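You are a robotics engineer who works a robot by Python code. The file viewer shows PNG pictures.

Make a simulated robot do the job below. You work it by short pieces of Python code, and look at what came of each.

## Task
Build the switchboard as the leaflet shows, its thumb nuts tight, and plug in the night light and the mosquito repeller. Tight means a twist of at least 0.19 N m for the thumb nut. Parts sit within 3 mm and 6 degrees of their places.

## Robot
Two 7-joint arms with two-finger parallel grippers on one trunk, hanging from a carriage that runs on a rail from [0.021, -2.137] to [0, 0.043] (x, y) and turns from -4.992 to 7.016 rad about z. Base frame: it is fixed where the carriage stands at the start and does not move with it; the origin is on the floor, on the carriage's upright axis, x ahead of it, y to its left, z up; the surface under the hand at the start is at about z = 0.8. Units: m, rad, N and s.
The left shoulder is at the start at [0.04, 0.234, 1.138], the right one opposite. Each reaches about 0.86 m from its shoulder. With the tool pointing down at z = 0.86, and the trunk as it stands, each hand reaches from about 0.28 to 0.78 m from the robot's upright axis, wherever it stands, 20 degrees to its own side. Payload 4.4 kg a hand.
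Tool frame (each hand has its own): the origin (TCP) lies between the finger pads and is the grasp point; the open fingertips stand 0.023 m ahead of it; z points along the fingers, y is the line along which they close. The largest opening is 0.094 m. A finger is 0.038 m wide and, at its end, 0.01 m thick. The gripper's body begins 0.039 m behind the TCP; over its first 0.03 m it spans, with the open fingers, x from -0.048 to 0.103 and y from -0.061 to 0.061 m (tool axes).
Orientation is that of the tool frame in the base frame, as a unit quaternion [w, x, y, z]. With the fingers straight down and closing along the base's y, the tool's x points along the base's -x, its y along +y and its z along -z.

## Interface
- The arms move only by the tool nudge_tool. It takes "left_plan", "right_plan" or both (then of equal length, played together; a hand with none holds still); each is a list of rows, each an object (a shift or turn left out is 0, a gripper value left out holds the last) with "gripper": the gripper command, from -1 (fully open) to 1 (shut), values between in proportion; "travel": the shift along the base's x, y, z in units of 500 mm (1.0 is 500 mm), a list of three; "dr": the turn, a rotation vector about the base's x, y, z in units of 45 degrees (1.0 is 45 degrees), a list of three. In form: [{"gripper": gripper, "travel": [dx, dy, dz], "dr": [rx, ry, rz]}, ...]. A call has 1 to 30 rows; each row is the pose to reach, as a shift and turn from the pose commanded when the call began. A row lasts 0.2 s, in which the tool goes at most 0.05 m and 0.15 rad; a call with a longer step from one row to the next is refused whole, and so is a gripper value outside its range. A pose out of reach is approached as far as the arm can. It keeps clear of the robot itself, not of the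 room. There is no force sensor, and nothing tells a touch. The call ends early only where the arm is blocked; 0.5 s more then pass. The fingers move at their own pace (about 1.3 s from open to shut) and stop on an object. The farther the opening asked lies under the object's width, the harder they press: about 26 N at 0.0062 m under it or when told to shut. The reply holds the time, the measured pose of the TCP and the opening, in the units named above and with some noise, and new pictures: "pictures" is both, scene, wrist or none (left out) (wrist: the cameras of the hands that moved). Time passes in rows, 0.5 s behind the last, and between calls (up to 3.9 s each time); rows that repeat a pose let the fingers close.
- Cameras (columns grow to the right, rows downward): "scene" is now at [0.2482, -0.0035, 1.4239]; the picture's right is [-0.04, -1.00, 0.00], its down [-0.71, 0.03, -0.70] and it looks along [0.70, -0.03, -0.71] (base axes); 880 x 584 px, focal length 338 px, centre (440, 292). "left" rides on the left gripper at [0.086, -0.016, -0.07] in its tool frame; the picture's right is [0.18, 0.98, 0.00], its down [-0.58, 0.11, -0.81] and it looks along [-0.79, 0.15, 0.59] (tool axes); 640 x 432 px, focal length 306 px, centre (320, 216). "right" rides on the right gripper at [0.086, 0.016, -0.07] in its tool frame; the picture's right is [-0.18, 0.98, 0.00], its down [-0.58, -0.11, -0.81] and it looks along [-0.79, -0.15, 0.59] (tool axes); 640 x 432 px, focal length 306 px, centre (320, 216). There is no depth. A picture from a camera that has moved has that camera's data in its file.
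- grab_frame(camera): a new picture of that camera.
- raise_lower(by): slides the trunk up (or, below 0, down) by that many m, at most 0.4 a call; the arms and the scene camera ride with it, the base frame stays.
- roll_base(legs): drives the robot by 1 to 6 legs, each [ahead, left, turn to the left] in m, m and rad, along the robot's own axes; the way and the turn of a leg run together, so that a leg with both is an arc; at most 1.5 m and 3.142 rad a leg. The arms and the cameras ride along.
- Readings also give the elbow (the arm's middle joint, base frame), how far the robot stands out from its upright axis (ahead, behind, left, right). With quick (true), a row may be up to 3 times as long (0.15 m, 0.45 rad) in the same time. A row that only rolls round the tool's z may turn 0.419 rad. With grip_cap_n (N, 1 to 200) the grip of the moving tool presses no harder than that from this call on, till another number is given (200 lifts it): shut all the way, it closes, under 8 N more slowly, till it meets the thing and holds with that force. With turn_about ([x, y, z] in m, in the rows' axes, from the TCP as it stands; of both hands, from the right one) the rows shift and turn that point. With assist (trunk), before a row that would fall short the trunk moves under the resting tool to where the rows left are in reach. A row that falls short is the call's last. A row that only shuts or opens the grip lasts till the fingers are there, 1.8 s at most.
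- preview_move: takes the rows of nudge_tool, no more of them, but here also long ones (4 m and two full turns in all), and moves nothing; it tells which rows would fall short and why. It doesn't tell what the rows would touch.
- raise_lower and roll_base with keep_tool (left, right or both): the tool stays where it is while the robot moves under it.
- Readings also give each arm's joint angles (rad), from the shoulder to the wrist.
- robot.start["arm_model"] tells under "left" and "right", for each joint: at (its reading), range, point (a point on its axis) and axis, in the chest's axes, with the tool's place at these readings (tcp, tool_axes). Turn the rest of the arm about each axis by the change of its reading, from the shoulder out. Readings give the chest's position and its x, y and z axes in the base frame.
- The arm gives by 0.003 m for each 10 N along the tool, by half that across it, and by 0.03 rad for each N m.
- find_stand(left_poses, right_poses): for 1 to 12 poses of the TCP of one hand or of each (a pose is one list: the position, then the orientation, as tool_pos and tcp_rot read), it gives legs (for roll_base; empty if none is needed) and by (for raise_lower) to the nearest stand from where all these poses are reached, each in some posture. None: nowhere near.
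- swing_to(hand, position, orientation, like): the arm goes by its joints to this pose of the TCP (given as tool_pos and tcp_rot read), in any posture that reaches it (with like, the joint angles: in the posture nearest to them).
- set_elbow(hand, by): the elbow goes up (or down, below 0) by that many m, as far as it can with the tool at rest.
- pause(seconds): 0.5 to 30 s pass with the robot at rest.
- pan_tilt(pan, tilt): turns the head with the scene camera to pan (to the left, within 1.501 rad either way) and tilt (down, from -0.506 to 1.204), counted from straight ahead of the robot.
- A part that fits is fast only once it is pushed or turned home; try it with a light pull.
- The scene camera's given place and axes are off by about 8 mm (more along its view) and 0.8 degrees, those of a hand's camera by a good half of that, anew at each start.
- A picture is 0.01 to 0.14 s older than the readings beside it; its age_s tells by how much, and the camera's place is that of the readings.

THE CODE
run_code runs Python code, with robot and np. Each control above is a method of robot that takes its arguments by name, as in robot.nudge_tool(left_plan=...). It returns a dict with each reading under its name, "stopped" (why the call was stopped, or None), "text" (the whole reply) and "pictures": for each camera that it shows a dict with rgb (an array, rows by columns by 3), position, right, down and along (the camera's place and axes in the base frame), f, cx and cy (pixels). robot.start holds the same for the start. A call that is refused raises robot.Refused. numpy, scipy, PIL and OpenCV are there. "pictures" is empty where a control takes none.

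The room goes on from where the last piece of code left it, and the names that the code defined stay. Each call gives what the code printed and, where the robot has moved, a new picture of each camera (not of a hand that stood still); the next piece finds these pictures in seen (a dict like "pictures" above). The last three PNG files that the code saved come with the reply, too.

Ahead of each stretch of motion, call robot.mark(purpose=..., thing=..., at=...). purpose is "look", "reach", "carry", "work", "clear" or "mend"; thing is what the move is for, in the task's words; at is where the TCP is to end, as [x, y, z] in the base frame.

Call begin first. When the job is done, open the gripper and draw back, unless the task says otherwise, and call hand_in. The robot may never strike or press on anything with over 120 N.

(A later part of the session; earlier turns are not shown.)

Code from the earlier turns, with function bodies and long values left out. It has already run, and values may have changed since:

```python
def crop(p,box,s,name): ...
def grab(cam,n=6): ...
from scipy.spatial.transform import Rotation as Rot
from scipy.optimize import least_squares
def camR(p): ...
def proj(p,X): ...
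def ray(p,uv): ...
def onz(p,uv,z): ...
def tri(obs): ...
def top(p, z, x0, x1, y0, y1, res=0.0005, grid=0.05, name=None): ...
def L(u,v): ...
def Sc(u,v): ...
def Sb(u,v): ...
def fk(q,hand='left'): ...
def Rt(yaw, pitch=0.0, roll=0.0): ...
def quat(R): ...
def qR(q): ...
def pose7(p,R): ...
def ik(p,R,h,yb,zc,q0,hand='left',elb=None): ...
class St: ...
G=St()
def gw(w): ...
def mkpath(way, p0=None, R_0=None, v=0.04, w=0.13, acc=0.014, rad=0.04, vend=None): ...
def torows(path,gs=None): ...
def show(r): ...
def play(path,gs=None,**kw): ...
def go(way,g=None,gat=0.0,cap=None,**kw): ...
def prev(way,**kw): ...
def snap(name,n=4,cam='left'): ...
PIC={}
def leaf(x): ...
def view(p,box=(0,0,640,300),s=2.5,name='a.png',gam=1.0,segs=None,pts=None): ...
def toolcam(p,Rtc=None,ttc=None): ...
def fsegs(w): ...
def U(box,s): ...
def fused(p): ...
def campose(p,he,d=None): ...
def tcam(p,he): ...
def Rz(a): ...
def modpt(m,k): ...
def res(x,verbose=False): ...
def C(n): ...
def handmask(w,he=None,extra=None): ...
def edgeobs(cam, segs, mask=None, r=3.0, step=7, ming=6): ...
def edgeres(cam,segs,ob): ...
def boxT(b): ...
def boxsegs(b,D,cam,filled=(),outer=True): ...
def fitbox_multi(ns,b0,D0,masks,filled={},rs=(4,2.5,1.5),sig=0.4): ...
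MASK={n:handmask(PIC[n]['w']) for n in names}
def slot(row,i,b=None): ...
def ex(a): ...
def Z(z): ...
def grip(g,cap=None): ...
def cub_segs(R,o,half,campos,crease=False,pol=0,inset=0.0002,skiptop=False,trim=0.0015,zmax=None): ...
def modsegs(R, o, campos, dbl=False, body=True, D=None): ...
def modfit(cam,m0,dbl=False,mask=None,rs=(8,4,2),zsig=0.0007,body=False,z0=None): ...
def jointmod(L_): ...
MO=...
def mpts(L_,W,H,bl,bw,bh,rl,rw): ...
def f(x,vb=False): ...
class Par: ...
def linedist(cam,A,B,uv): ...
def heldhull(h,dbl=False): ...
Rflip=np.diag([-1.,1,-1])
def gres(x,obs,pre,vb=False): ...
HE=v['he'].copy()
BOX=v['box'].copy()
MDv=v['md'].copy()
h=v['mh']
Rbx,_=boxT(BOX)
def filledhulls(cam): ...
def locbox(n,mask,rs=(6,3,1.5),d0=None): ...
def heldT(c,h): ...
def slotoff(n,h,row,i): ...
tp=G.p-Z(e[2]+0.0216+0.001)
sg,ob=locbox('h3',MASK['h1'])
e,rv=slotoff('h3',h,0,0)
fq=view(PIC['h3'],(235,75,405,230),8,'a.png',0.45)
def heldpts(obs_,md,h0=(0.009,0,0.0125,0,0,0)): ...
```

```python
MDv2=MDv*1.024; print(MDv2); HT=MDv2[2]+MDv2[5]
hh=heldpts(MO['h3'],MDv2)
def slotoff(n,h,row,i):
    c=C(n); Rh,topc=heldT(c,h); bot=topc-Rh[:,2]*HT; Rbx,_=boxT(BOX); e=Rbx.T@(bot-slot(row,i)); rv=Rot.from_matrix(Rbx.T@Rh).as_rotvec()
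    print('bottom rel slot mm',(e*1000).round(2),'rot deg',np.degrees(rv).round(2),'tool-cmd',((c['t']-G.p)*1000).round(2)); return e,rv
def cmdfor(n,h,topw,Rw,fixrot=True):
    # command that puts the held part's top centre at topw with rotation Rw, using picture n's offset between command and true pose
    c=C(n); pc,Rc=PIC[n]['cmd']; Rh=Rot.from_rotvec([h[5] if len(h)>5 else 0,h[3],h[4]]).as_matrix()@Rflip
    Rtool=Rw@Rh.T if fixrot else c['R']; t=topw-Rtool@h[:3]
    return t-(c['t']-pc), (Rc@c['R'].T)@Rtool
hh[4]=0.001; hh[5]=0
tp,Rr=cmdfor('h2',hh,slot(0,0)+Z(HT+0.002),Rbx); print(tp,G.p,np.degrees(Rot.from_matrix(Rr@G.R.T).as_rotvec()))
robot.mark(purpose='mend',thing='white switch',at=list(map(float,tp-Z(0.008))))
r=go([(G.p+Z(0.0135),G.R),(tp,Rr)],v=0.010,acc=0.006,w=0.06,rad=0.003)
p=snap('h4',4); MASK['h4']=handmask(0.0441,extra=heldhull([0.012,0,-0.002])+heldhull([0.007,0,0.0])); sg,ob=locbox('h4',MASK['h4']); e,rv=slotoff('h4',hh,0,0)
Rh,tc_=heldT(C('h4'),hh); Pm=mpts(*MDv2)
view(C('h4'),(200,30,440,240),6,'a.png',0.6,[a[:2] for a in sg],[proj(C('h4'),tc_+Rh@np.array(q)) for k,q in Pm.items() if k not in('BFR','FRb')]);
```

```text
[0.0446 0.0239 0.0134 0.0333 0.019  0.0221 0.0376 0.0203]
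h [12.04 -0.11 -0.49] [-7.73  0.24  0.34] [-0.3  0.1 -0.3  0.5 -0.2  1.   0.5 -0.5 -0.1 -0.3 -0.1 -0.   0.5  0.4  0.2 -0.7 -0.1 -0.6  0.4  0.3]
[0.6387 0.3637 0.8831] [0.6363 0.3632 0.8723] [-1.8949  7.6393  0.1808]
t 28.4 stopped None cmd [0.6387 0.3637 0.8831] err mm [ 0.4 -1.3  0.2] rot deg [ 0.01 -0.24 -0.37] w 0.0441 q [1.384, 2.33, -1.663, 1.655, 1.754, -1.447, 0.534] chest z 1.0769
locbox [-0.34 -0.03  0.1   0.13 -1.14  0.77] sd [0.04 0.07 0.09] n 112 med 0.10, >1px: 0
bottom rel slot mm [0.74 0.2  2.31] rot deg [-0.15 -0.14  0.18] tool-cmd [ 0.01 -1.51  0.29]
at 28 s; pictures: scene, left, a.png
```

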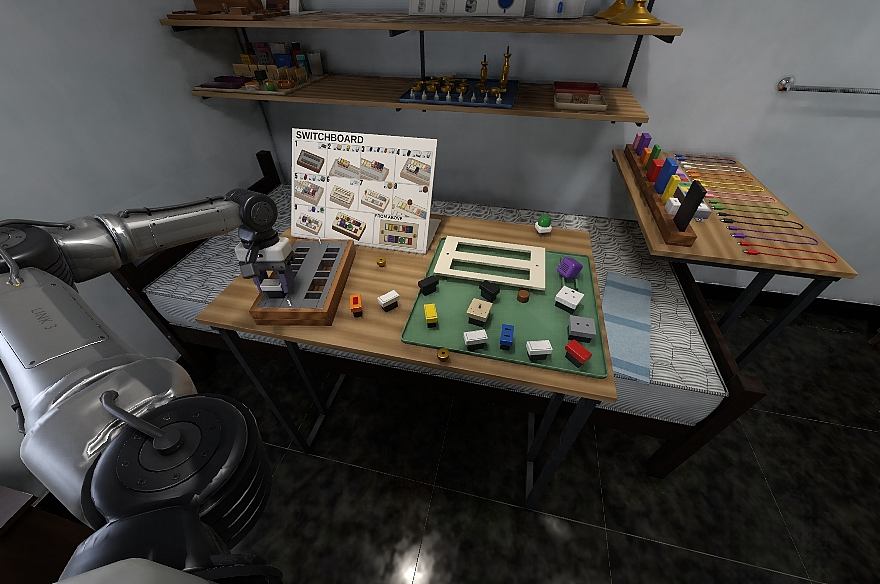

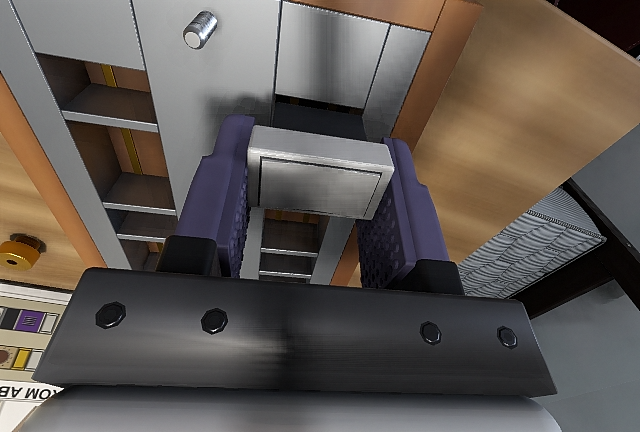

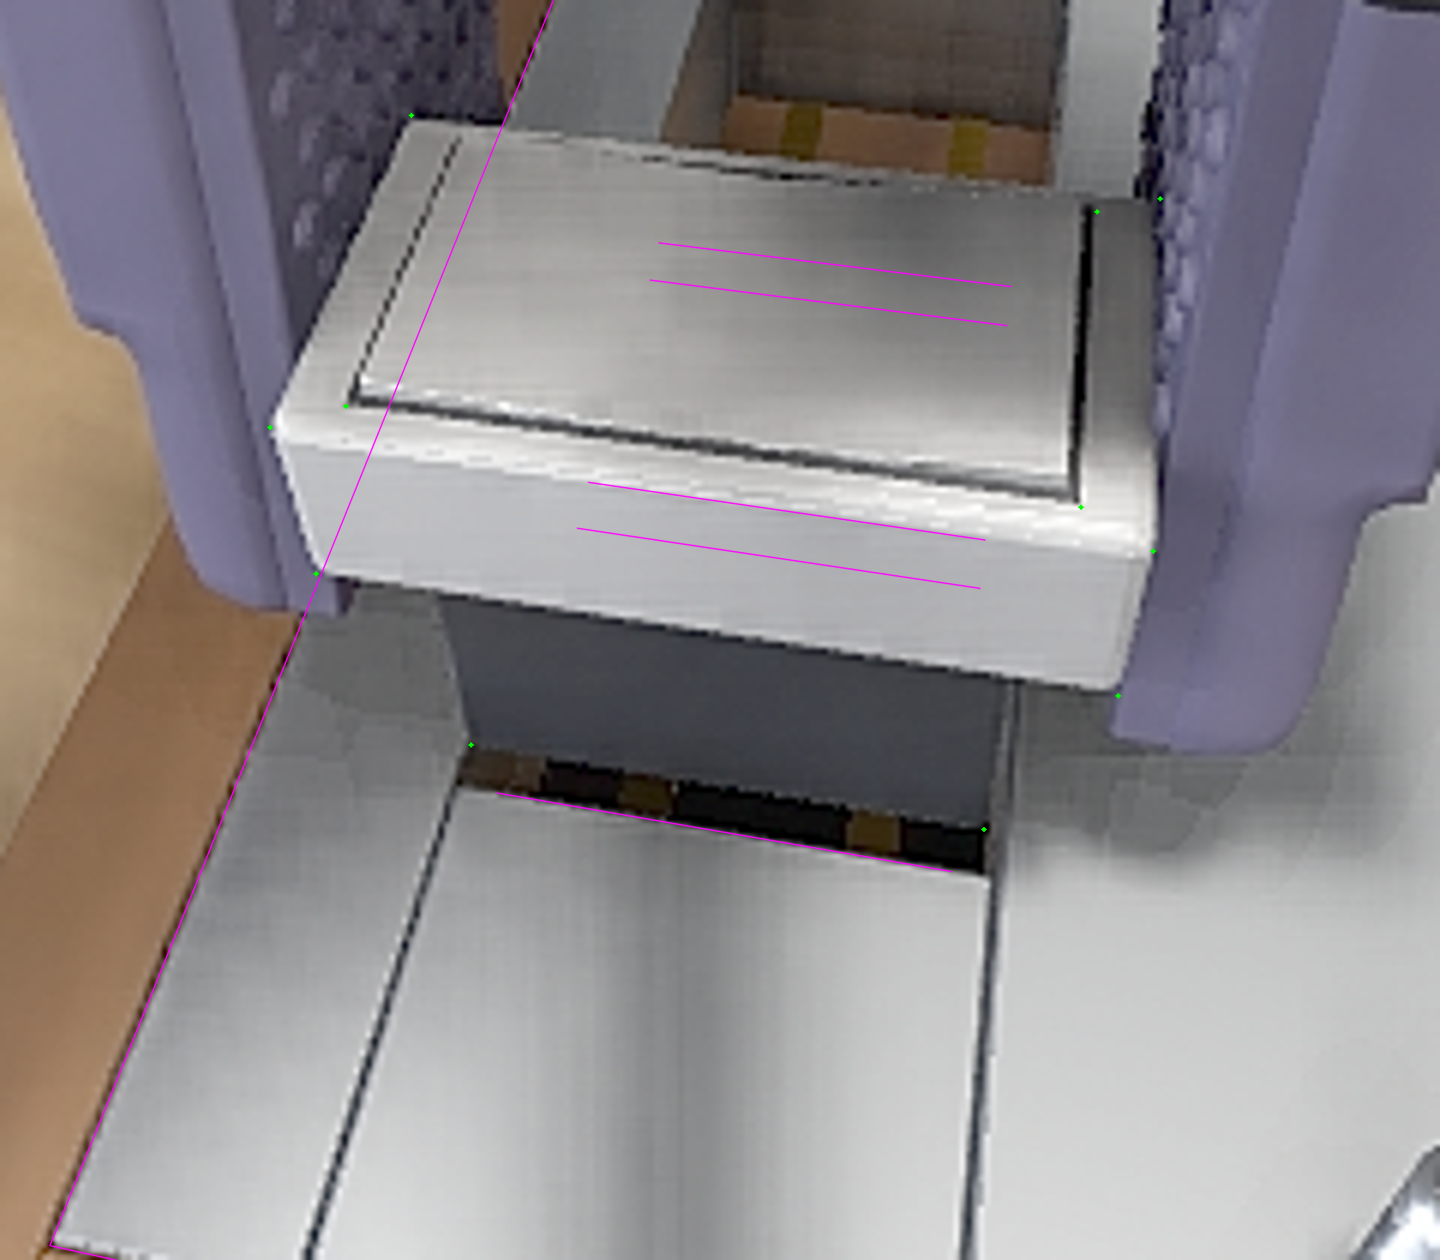

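```python
t1=G.p-Rbx@np.array([e[0],e[1],0.0005]); t2=t1-Z(0.0078)
r=play([(t1,G.R,0),(t1-Z(0.003),G.R,0),(t1-Z(0.006),G.R,0),(t2,G.R,0)])
p=snap('h5',4); sg,ob=locbox('h5',MASK['h4']); e,rv=slotoff('h5',hh,0,0)
Rh,tc_=heldT(C('h5'),hh)
view(C('h5'),(200,30,440,240),5,'a.png',0.6,[a[:2] for a in sg],[proj(C('h5'),tc_+Rh@np.array(q)) for k,q in Pm.items() if k not in('BFR','FRb')]);
```

```text
t 29.5 stopped None cmd [0.638  0.3633 0.8748] err mm [ 0.1 -2.6 -0.1] rot deg [ 0.01 -0.24 -0.26] w 0.0441 q [1.391, 2.327, -1.686, 1.655, 1.747, -1.428, 0.536] chest z 1.0769
locbox [ 0.08  1.22  0.27  0.09 -0.46 -1.23] sd [0.04 0.06 0.09] n 105 med 0.10, >1px: 0
bottom rel slot mm [ 0.08  0.23 -6.19] rot deg [-0.16 -0.06  0.1 ] tool-cmd [ 0.09 -1.27  0.08]
at 30 s; pictures: scene, left, a.png
```

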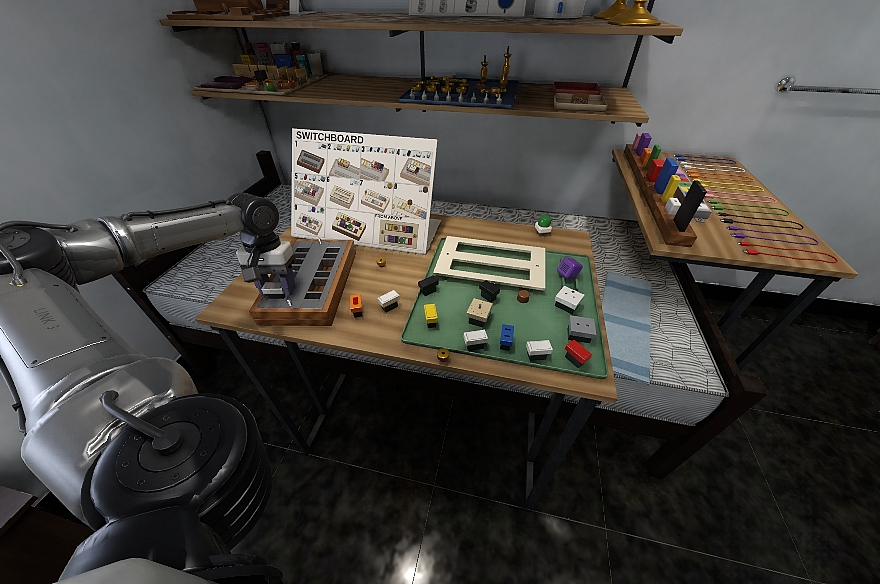

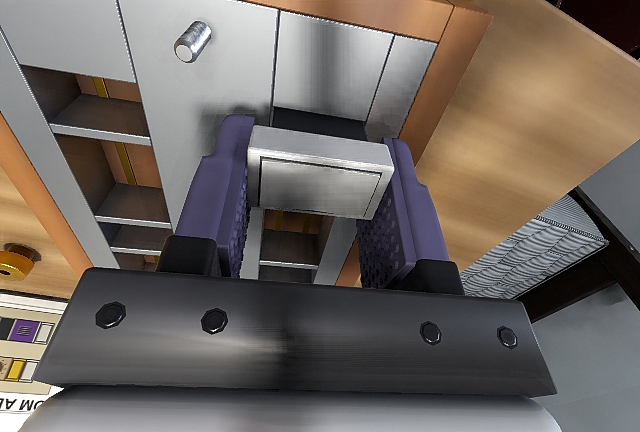

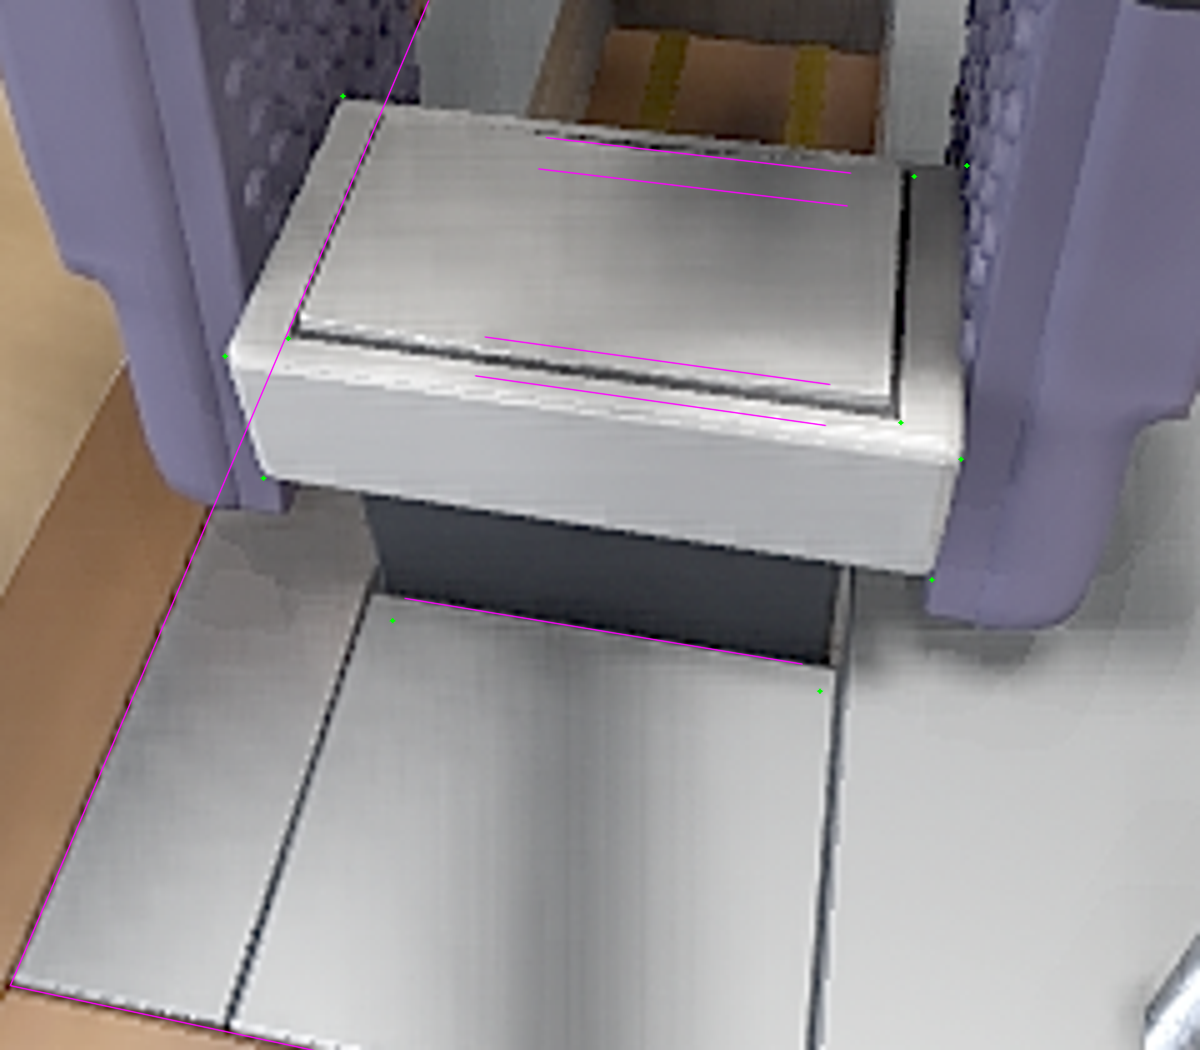

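```python
tp,Rr=cmdfor('h5',np.array([0.007,0,0,0,0,0]),slot(0,0)+Z(0.023+0.005),Rbx); print(tp)
r=play([(G.p,G.R,0),(tp,Rr,0)],[gw(0.053)]*2)
p=snap('h6',4); MASK['h6']=handmask(0.053,extra=heldhull([0.007,0,0.0])+heldhull([0.007,0,0.012])); sg,ob=locbox('h6',MASK['h6'])
fq=view(C('h6'),(220,70,420,240),7,'a.png',0.6,[a[:2] for a in sg]);
```

```text
[0.6333 0.3618 0.8756]
t 30.8 stopped None cmd [0.6333 0.3618 0.8756] err mm [-1.8 -0.2  1.9] rot deg [ 0.    0.15 -0.14] w 0.0529 q [1.396, 2.388, -1.682, 1.756, 1.658, -1.325, 0.59] chest z 1.0769
locbox [-0.1  -0.26 -1.56 -0.1   2.53 -1.41] sd [0.04 0.08 0.1 ] n 113 med 0.09, >1px: 0
at 31 s; pictures: scene, left, a.png
```

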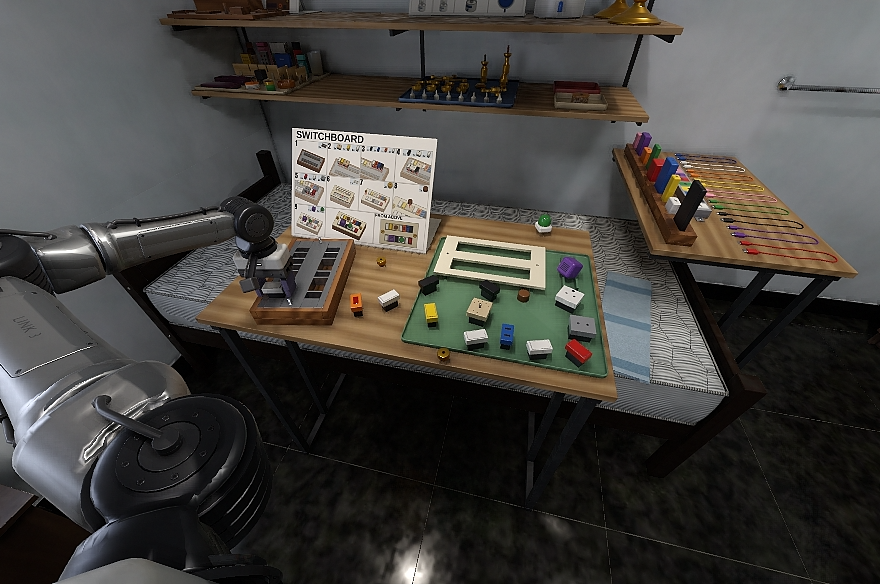

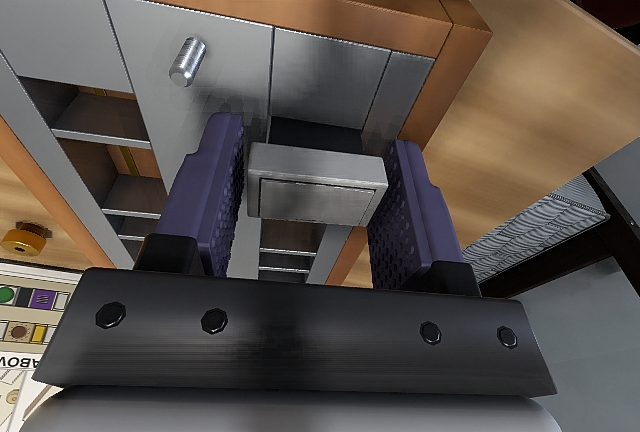

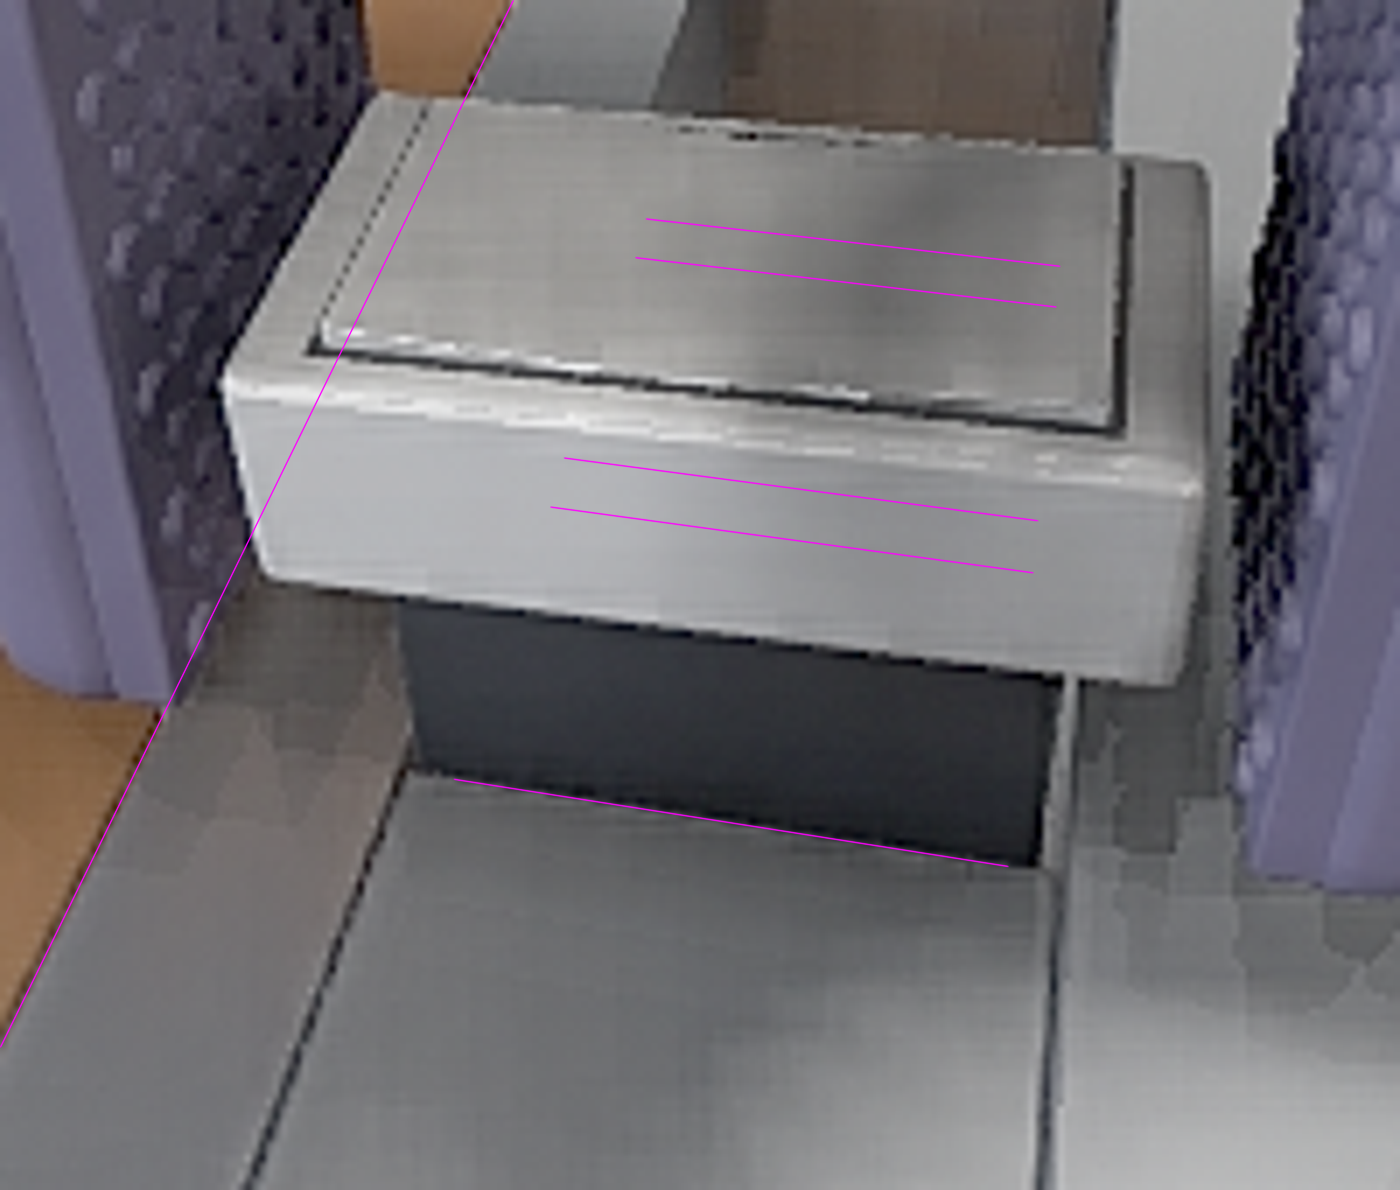

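```python
MO['h6']=[('FL',fq(378,88)),('FR',fq(1210,162)),('NL',fq(217,382)),('NR',fq(1202,494)),('NLb',fq(265,576)),('NRb',fq(1180,692)),('rNL',fq(304,352)),('rNR',fq(1127,438))]
hh=heldpts(MO['h6'],MDv2); e,rv=slotoff('h6',hh,0,0); c=C('h6'); Rh,tc_=heldT(c,hh); print('top rel slot',Rbx.T@(tc_-slot(0,0))*1000)
zt_=tc_[2]-BOX[2]
tp,Rr=cmdfor('h6',np.array([0.006,0,0.0125,0,0,0]),slot(0,0)+Z(zt_),Rbx); print(tp-G.p)
r=play([(G.p*0.4+tp*0.6,Rr,0),(tp,Rr,0),(tp,Rr,0)],[G.g,G.g,1.0])
p=snap('h7',3); MASK['h7']=handmask(0.044,extra=heldhull([0.006,0,0.0125])); sg,ob=locbox('h7',MASK['h7'])
tp=G.p-Z(zt_-MDv2[2]-0.003)
robot.mark(purpose='work',thing='white switch',at=list(map(float,tp)))
r=go([(tp,G.R)],v=0.005,acc=0.005,vend=0.003)
p=snap('h8',3); sg,ob=locbox('h8',MASK['h7']); print((C('h8')['t']-G.p)*1000,(C('h7')['t']-PIC['h7']['cmd'][0])*1000)
fq7=view(C('h7'),(220,70,420,240),7,'b.png',0.6); fq=view(C('h8'),(220,70,420,240),7,'a.png',0.6,[a[:2] for a in sg]);
```

```text
h [ 5.44  0.1  -1.01] [-0.75  0.03  1.31] [ 0.   0.2  0.4  0.4 -0.4  0.7 -0.9  0.9  0.3 -0.2  0.8 -0.3 -0.1 -0.5  0.1 -1.1  0.   1.1]
bottom rel slot mm [ 0.48  0.56 -6.51] rot deg [-1.23 -0.33  0.07] tool-cmd [-1.44 -0.34  0.02]
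top rel slot [ 0.2768  1.3246 28.9946]
[ 0.0006 -0.0011  0.0135]
t 32.7 stopped None cmd [0.6339 0.3606 0.8891] err mm [-0.1 -1.4 -0.8] rot deg [ 0.17  0.01 -0.05] w 0.0444 q [1.391, 2.396, -1.641, 1.766, 1.662, -1.354, 0.599] chest z 1.0732
locbox [0.1  0.05 0.36 0.6  1.18 0.05] sd [0.04 0.08 0.09] n 136 med 0.10, >1px: 0
t 33.7 stopped None cmd [0.6339 0.3606 0.8765] err mm [ 0.9 -1.3  2.9] rot deg [-0.09  0.22  0.18] w 0.0444 q [1.398, 2.391, -1.667, 1.763, 1.655, -1.335, 0.597] chest z 1.0734
locbox [-0.54 -0.01  0.16  1.06  1.14 -2.45] sd [0.04 0.07 0.09] n 133 med 0.10, >1px: 0
[ 0.2501 -1.0698  3.2399] [ 0.1828 -1.522  -0.2759]
at 34 s; pictures: scene, left, b.png, a.png
```

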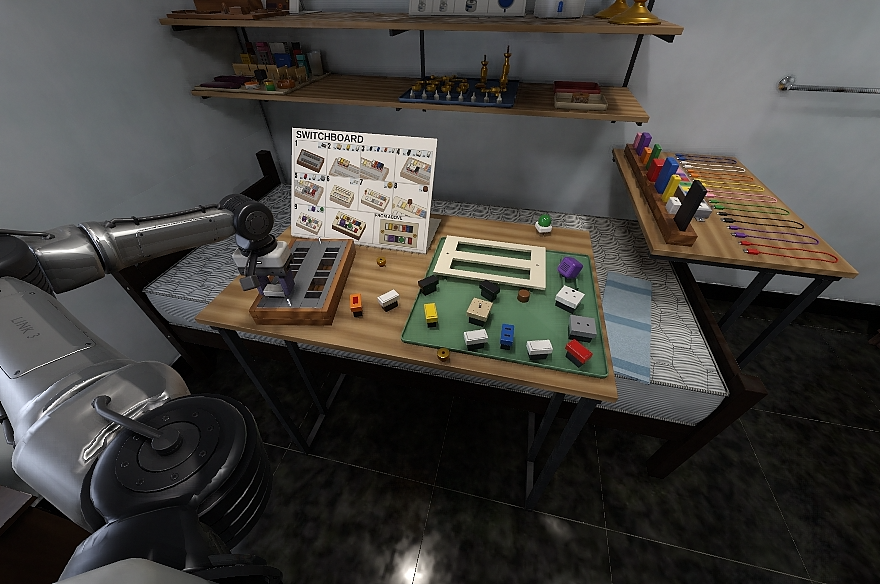

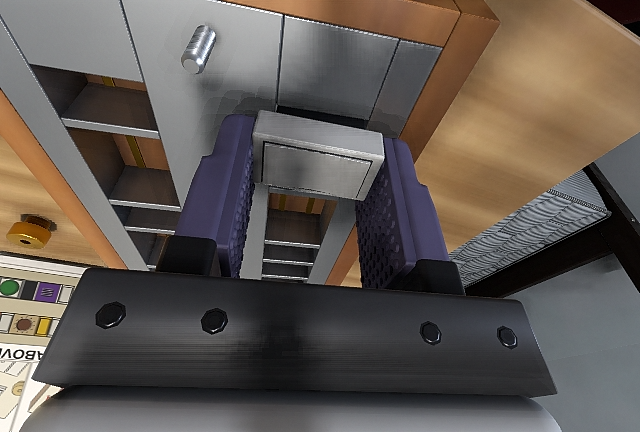

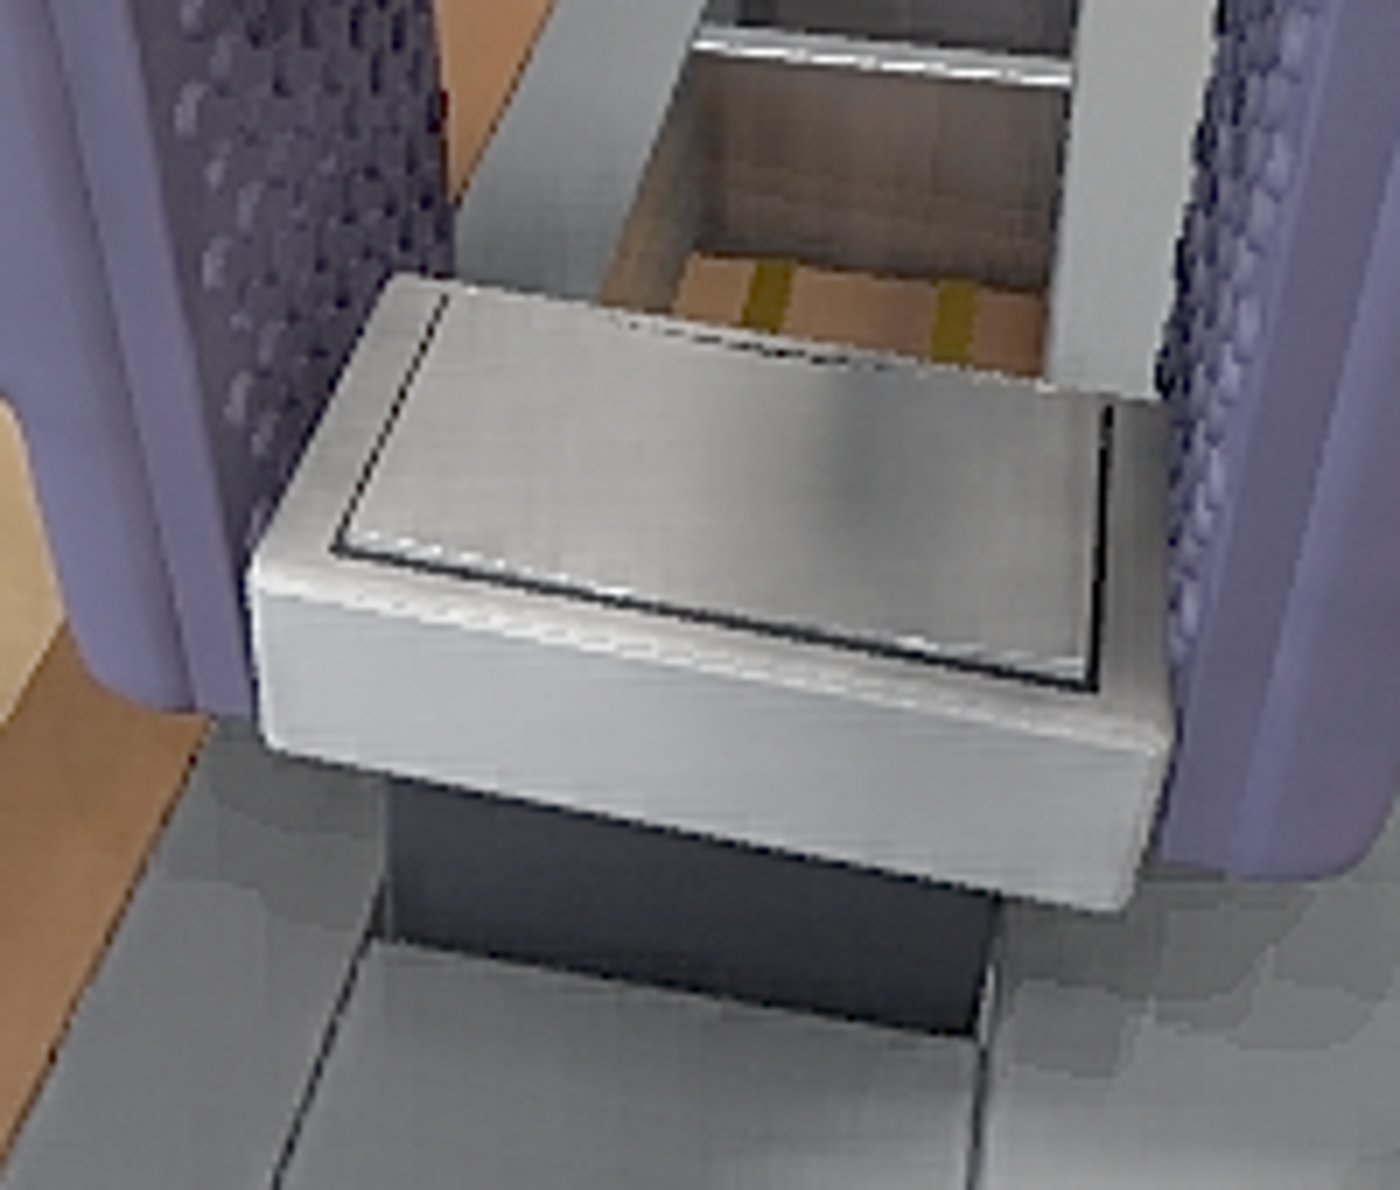

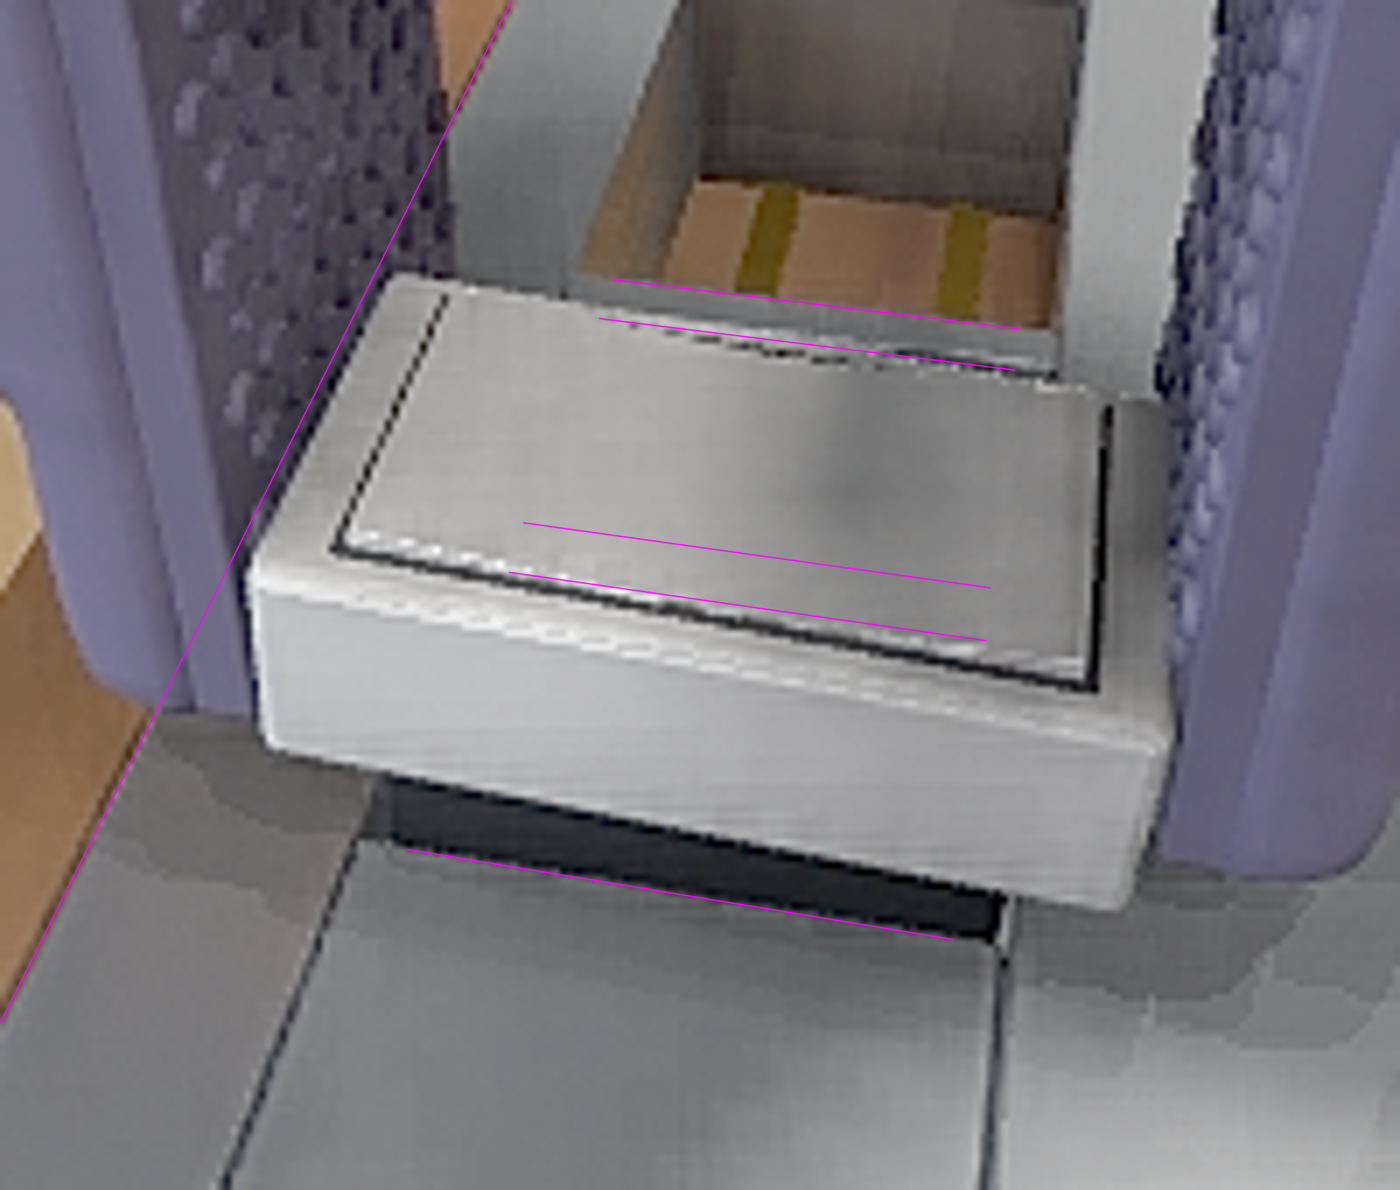

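```python
MO['h8']=[('FL',fq(394,268)),('NL',fq(246,580)),('NR',fq(1170,746)),('NLb',fq(266,748)),('NRb',fq(1122,914)),('rNL',fq(329,552)),('rNR',fq(1100,694))]
def heldpts(obs_,md,h0=(0.009,0,0.0125,0,0,0),sy=0.005,sr=0.01):
    Pm=mpts(*md); tc=tcam(PIC['l0'],HE)
    def f(h):
        Rh=Rot.from_rotvec([h[5],h[3],h[4]]).as_matrix()@Rflip
        return np.r_[np.ravel([proj(tc,h[:3]+Rh@np.array(Pm[k]))-uv for k,uv in obs_])/0.5,h[4]/sy,h[5]/sr]
    so=least_squares(f,h0,x_scale=0.001); print('h',(so.x[:3]*1000).round(2),np.degrees(so.x[3:]).round(2),(so.fun*0.5).round(1)); return so.x
hh=heldpts(MO['h8'],MDv2,sr=0.05); e,rv=slotoff('h8',hh,0,0); c=C('h8'); Rh,tc_=heldT(c,hh); print('top rel slot',Rbx.T@(tc_-slot(0,0))*1000)
rem=tc_[2]-BOX[2]-MDv2[2]; print('remaining',rem)
tp=G.p-Z(rem+0.0025)+Rbx@np.array([0,0.001,0])
r=go([(tp,G.R)],v=0.004,acc=0.004,vend=0.003)
p=snap('h9',3); sg,ob=locbox('h9',MASK['h7']); print((C('h9')['t']-G.p)*1000); e,rv=slotoff('h9',hh,0,0)
Rh,tc_=heldT(C('h9'),hh)
fq=view(C('h9'),(220,70,420,240),7,'a.png',0.6,[a[:2] for a in sg],[proj(C('h9'),tc_+Rh@np.array(q)) for k,q in Pm.items() if k not in('BFR','FRb','BL','BR')]);
```

```text
h [ 7.06 -0.3  12.03] [-0.65  0.02 -3.11] [ 0.   0.1 -0.1  0.7 -0.3  0.3 -0.1 -0.1 -0.1  0.1  0.2 -0.7  0.3 -0.3  0.  -0.5]
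bottom rel slot mm [  0.84   0.52 -15.38] rot deg [ 3.1  -0.65  0.13] tool-cmd [ 0.25 -1.07  3.24]
top rel slot [ 0.432  -1.3991 20.082 ]
remaining 0.006691492902869994
t 34.6 stopped None cmd [0.6337 0.3616 0.8673] err mm [-0.2  0.3  4.8] rot deg [-0.2   0.2   0.18] w 0.0443 q [1.403, 2.388, -1.688, 1.759, 1.651, -1.321, 0.595] chest z 1.0733
locbox [ 0.46 -1.36  0.11 -1.56  1.95 -2.45] sd [0.04 0.07 0.09] n 138 med 0.10, >1px: 0
[ 0.4943 -1.3843  5.4246]
bottom rel slot mm [  0.94   1.03 -22.38] rot deg [ 2.94 -0.57  0.11] tool-cmd [ 0.49 -1.38  5.42]
at 35 s; pictures: scene, left, a.png
```

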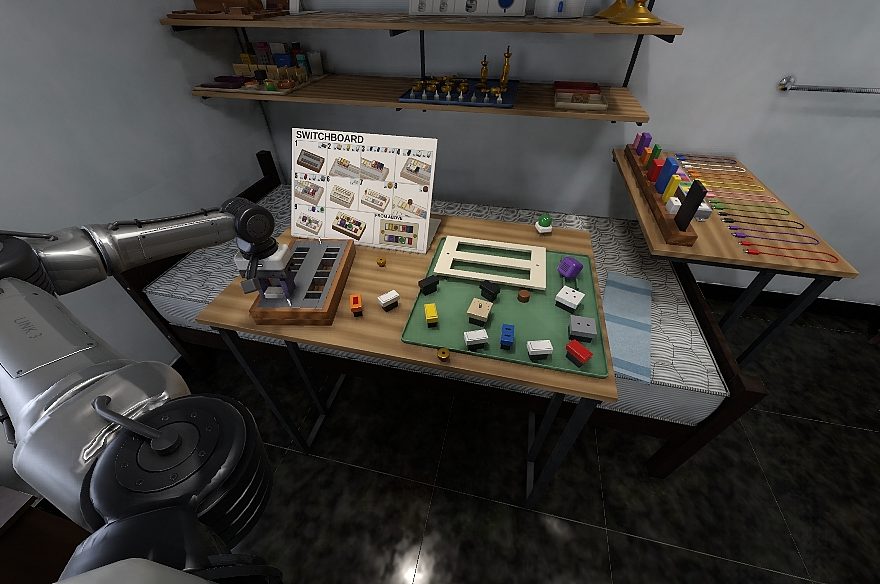

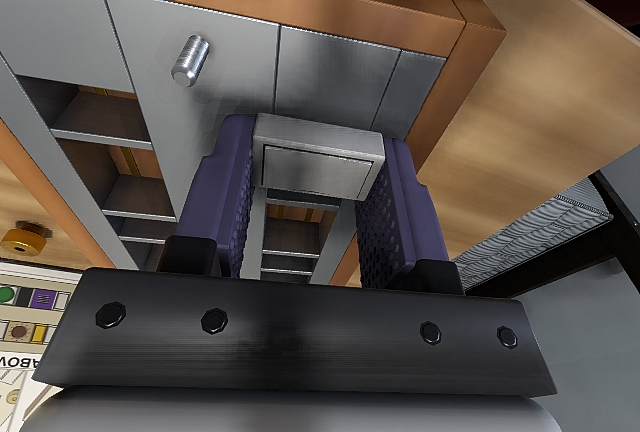

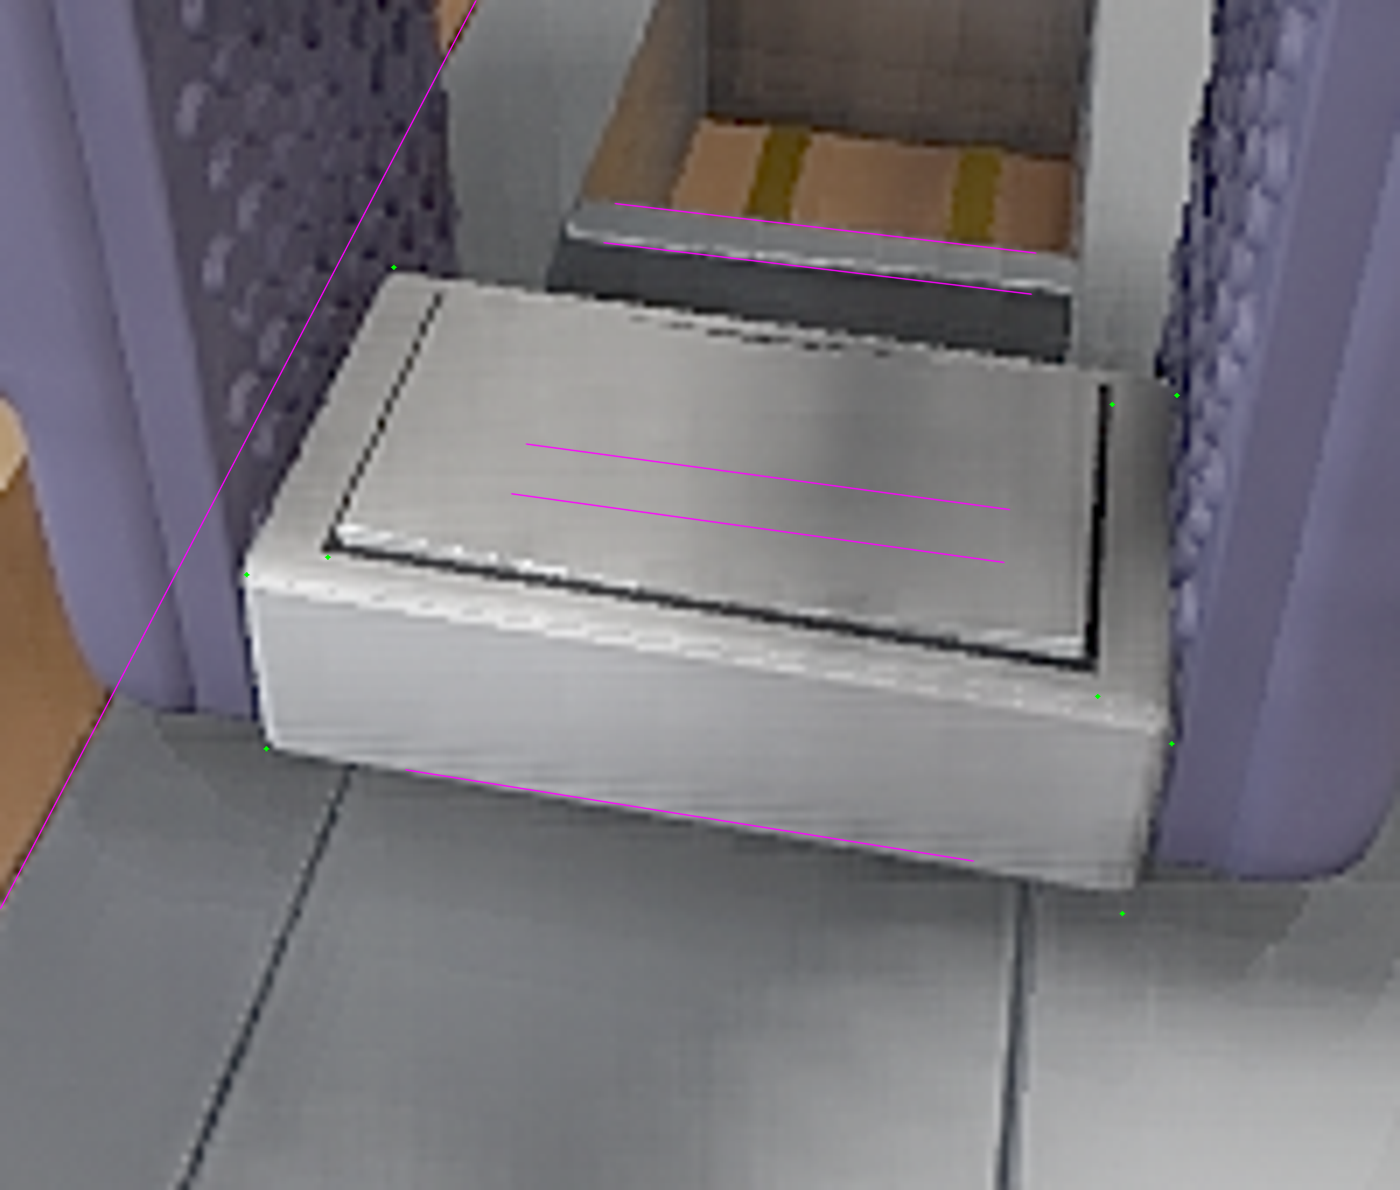

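```python
MO['h9']=[('FL',fq(392,267)),('NL',fq(241,577)),('NR',fq(1168,722)),('NLb',fq(266,748)),('NRb',fq(1130,893)),('rNL',fq(321,551)),('rNR',fq(1098,673))]
hh=heldpts(MO['h9'],MDv2,sr=0.05); e,rv=slotoff('h9',hh,0,0); c=C('h9'); Rh,tc_=heldT(c,hh); print('top rel slot',Rbx.T@(tc_-slot(0,0))*1000)
print({k:(Rbx.T@(tc_+Rh@np.array(Pm[k])-slot(0,0))*1000).round(1).tolist() for k in('NLb','NRb','FRb')})
```

```text
h [ 7.01 -0.   11.25] [-0.63  0.03 -1.13] [ 0.5  0.1  0.   0.6 -0.3  0.3 -0.5 -0.1  0.  -0.3 -0.1 -0.4  0.4 -0.2  0.  -0.2]
bottom rel slot mm [  0.98   0.1  -21.65] rot deg [ 0.95 -0.56  0.11] tool-cmd [ 0.49 -1.38  5.42]
top rel slot [ 0.6351 -0.4907 13.8566]
{'NLb': [-11.2, 22.0, 0.7], 'NRb': [-11.2, -22.6, -0.0], 'FRb': [12.8, -22.5, 0.2]}
at 35 s; pictures: none, as the robot has not moved
```

```python
r=play([(G.p-Z(0.002),G.R,0)])
p=snap('h10',3); sg,ob=locbox('h10',MASK['h7']); print((C('h10')['t']-G.p)*1000, C('h10')['t'][2]-C('h9')['t'][2])
d=C('h10')['t'][2]-G.p[2]
r=play([(G.p+Z(0.005),G.R,0),(G.p+Z(d+0.0025),G.R,0)])
p=snap('h11',3); sg,ob=locbox('h11',MASK['h7']); print((C('h11')['t']-G.p)*1000, C('h11')['t'][2]-C('h10')['t'][2])
fq=view(C('h10'),(220,70,420,240),7,'b.png',0.6,[a[:2] for a in sg]);fq=view(C('h11'),(220,70,420,240),7,'a.png',0.6,[a[:2] for a in sg]);
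```

```text
t 34.9 stopped None cmd [0.6337 0.3616 0.8653] err mm [ 0.9 -1.8  6.8] rot deg [-0.2   0.2   0.06] w 0.0441 q [1.405, 2.388, -1.689, 1.758, 1.653, -1.321, 0.593] chest z 1.0734
locbox [-0.42  0.37 -0.25 -1.53  1.93 -2.11] sd [0.04 0.07 0.08] n 139 med 0.11, >1px: 0
[ 0.4512 -1.1797  6.962 ] -0.00046260182749346956
t 35.6 stopped None cmd [0.6337 0.3616 0.8748] err mm [ 0.6 -2.  -2.5] rot deg [ 0.18 -0.1  -0.05] w 0.0441 q [1.4, 2.389, -1.684, 1.761, 1.648, -1.316, 0.597] chest z 1.0732
locbox [-0.39  0.48 -0.43 -2.48  2.01 -0.47] sd [0.04 0.07 0.08] n 139 med 0.10, >1px: 0
[ 0.2191 -1.1656 -2.6182] -0.00011817574105110751
at 36 s; pictures: scene, b.png, a.png
```

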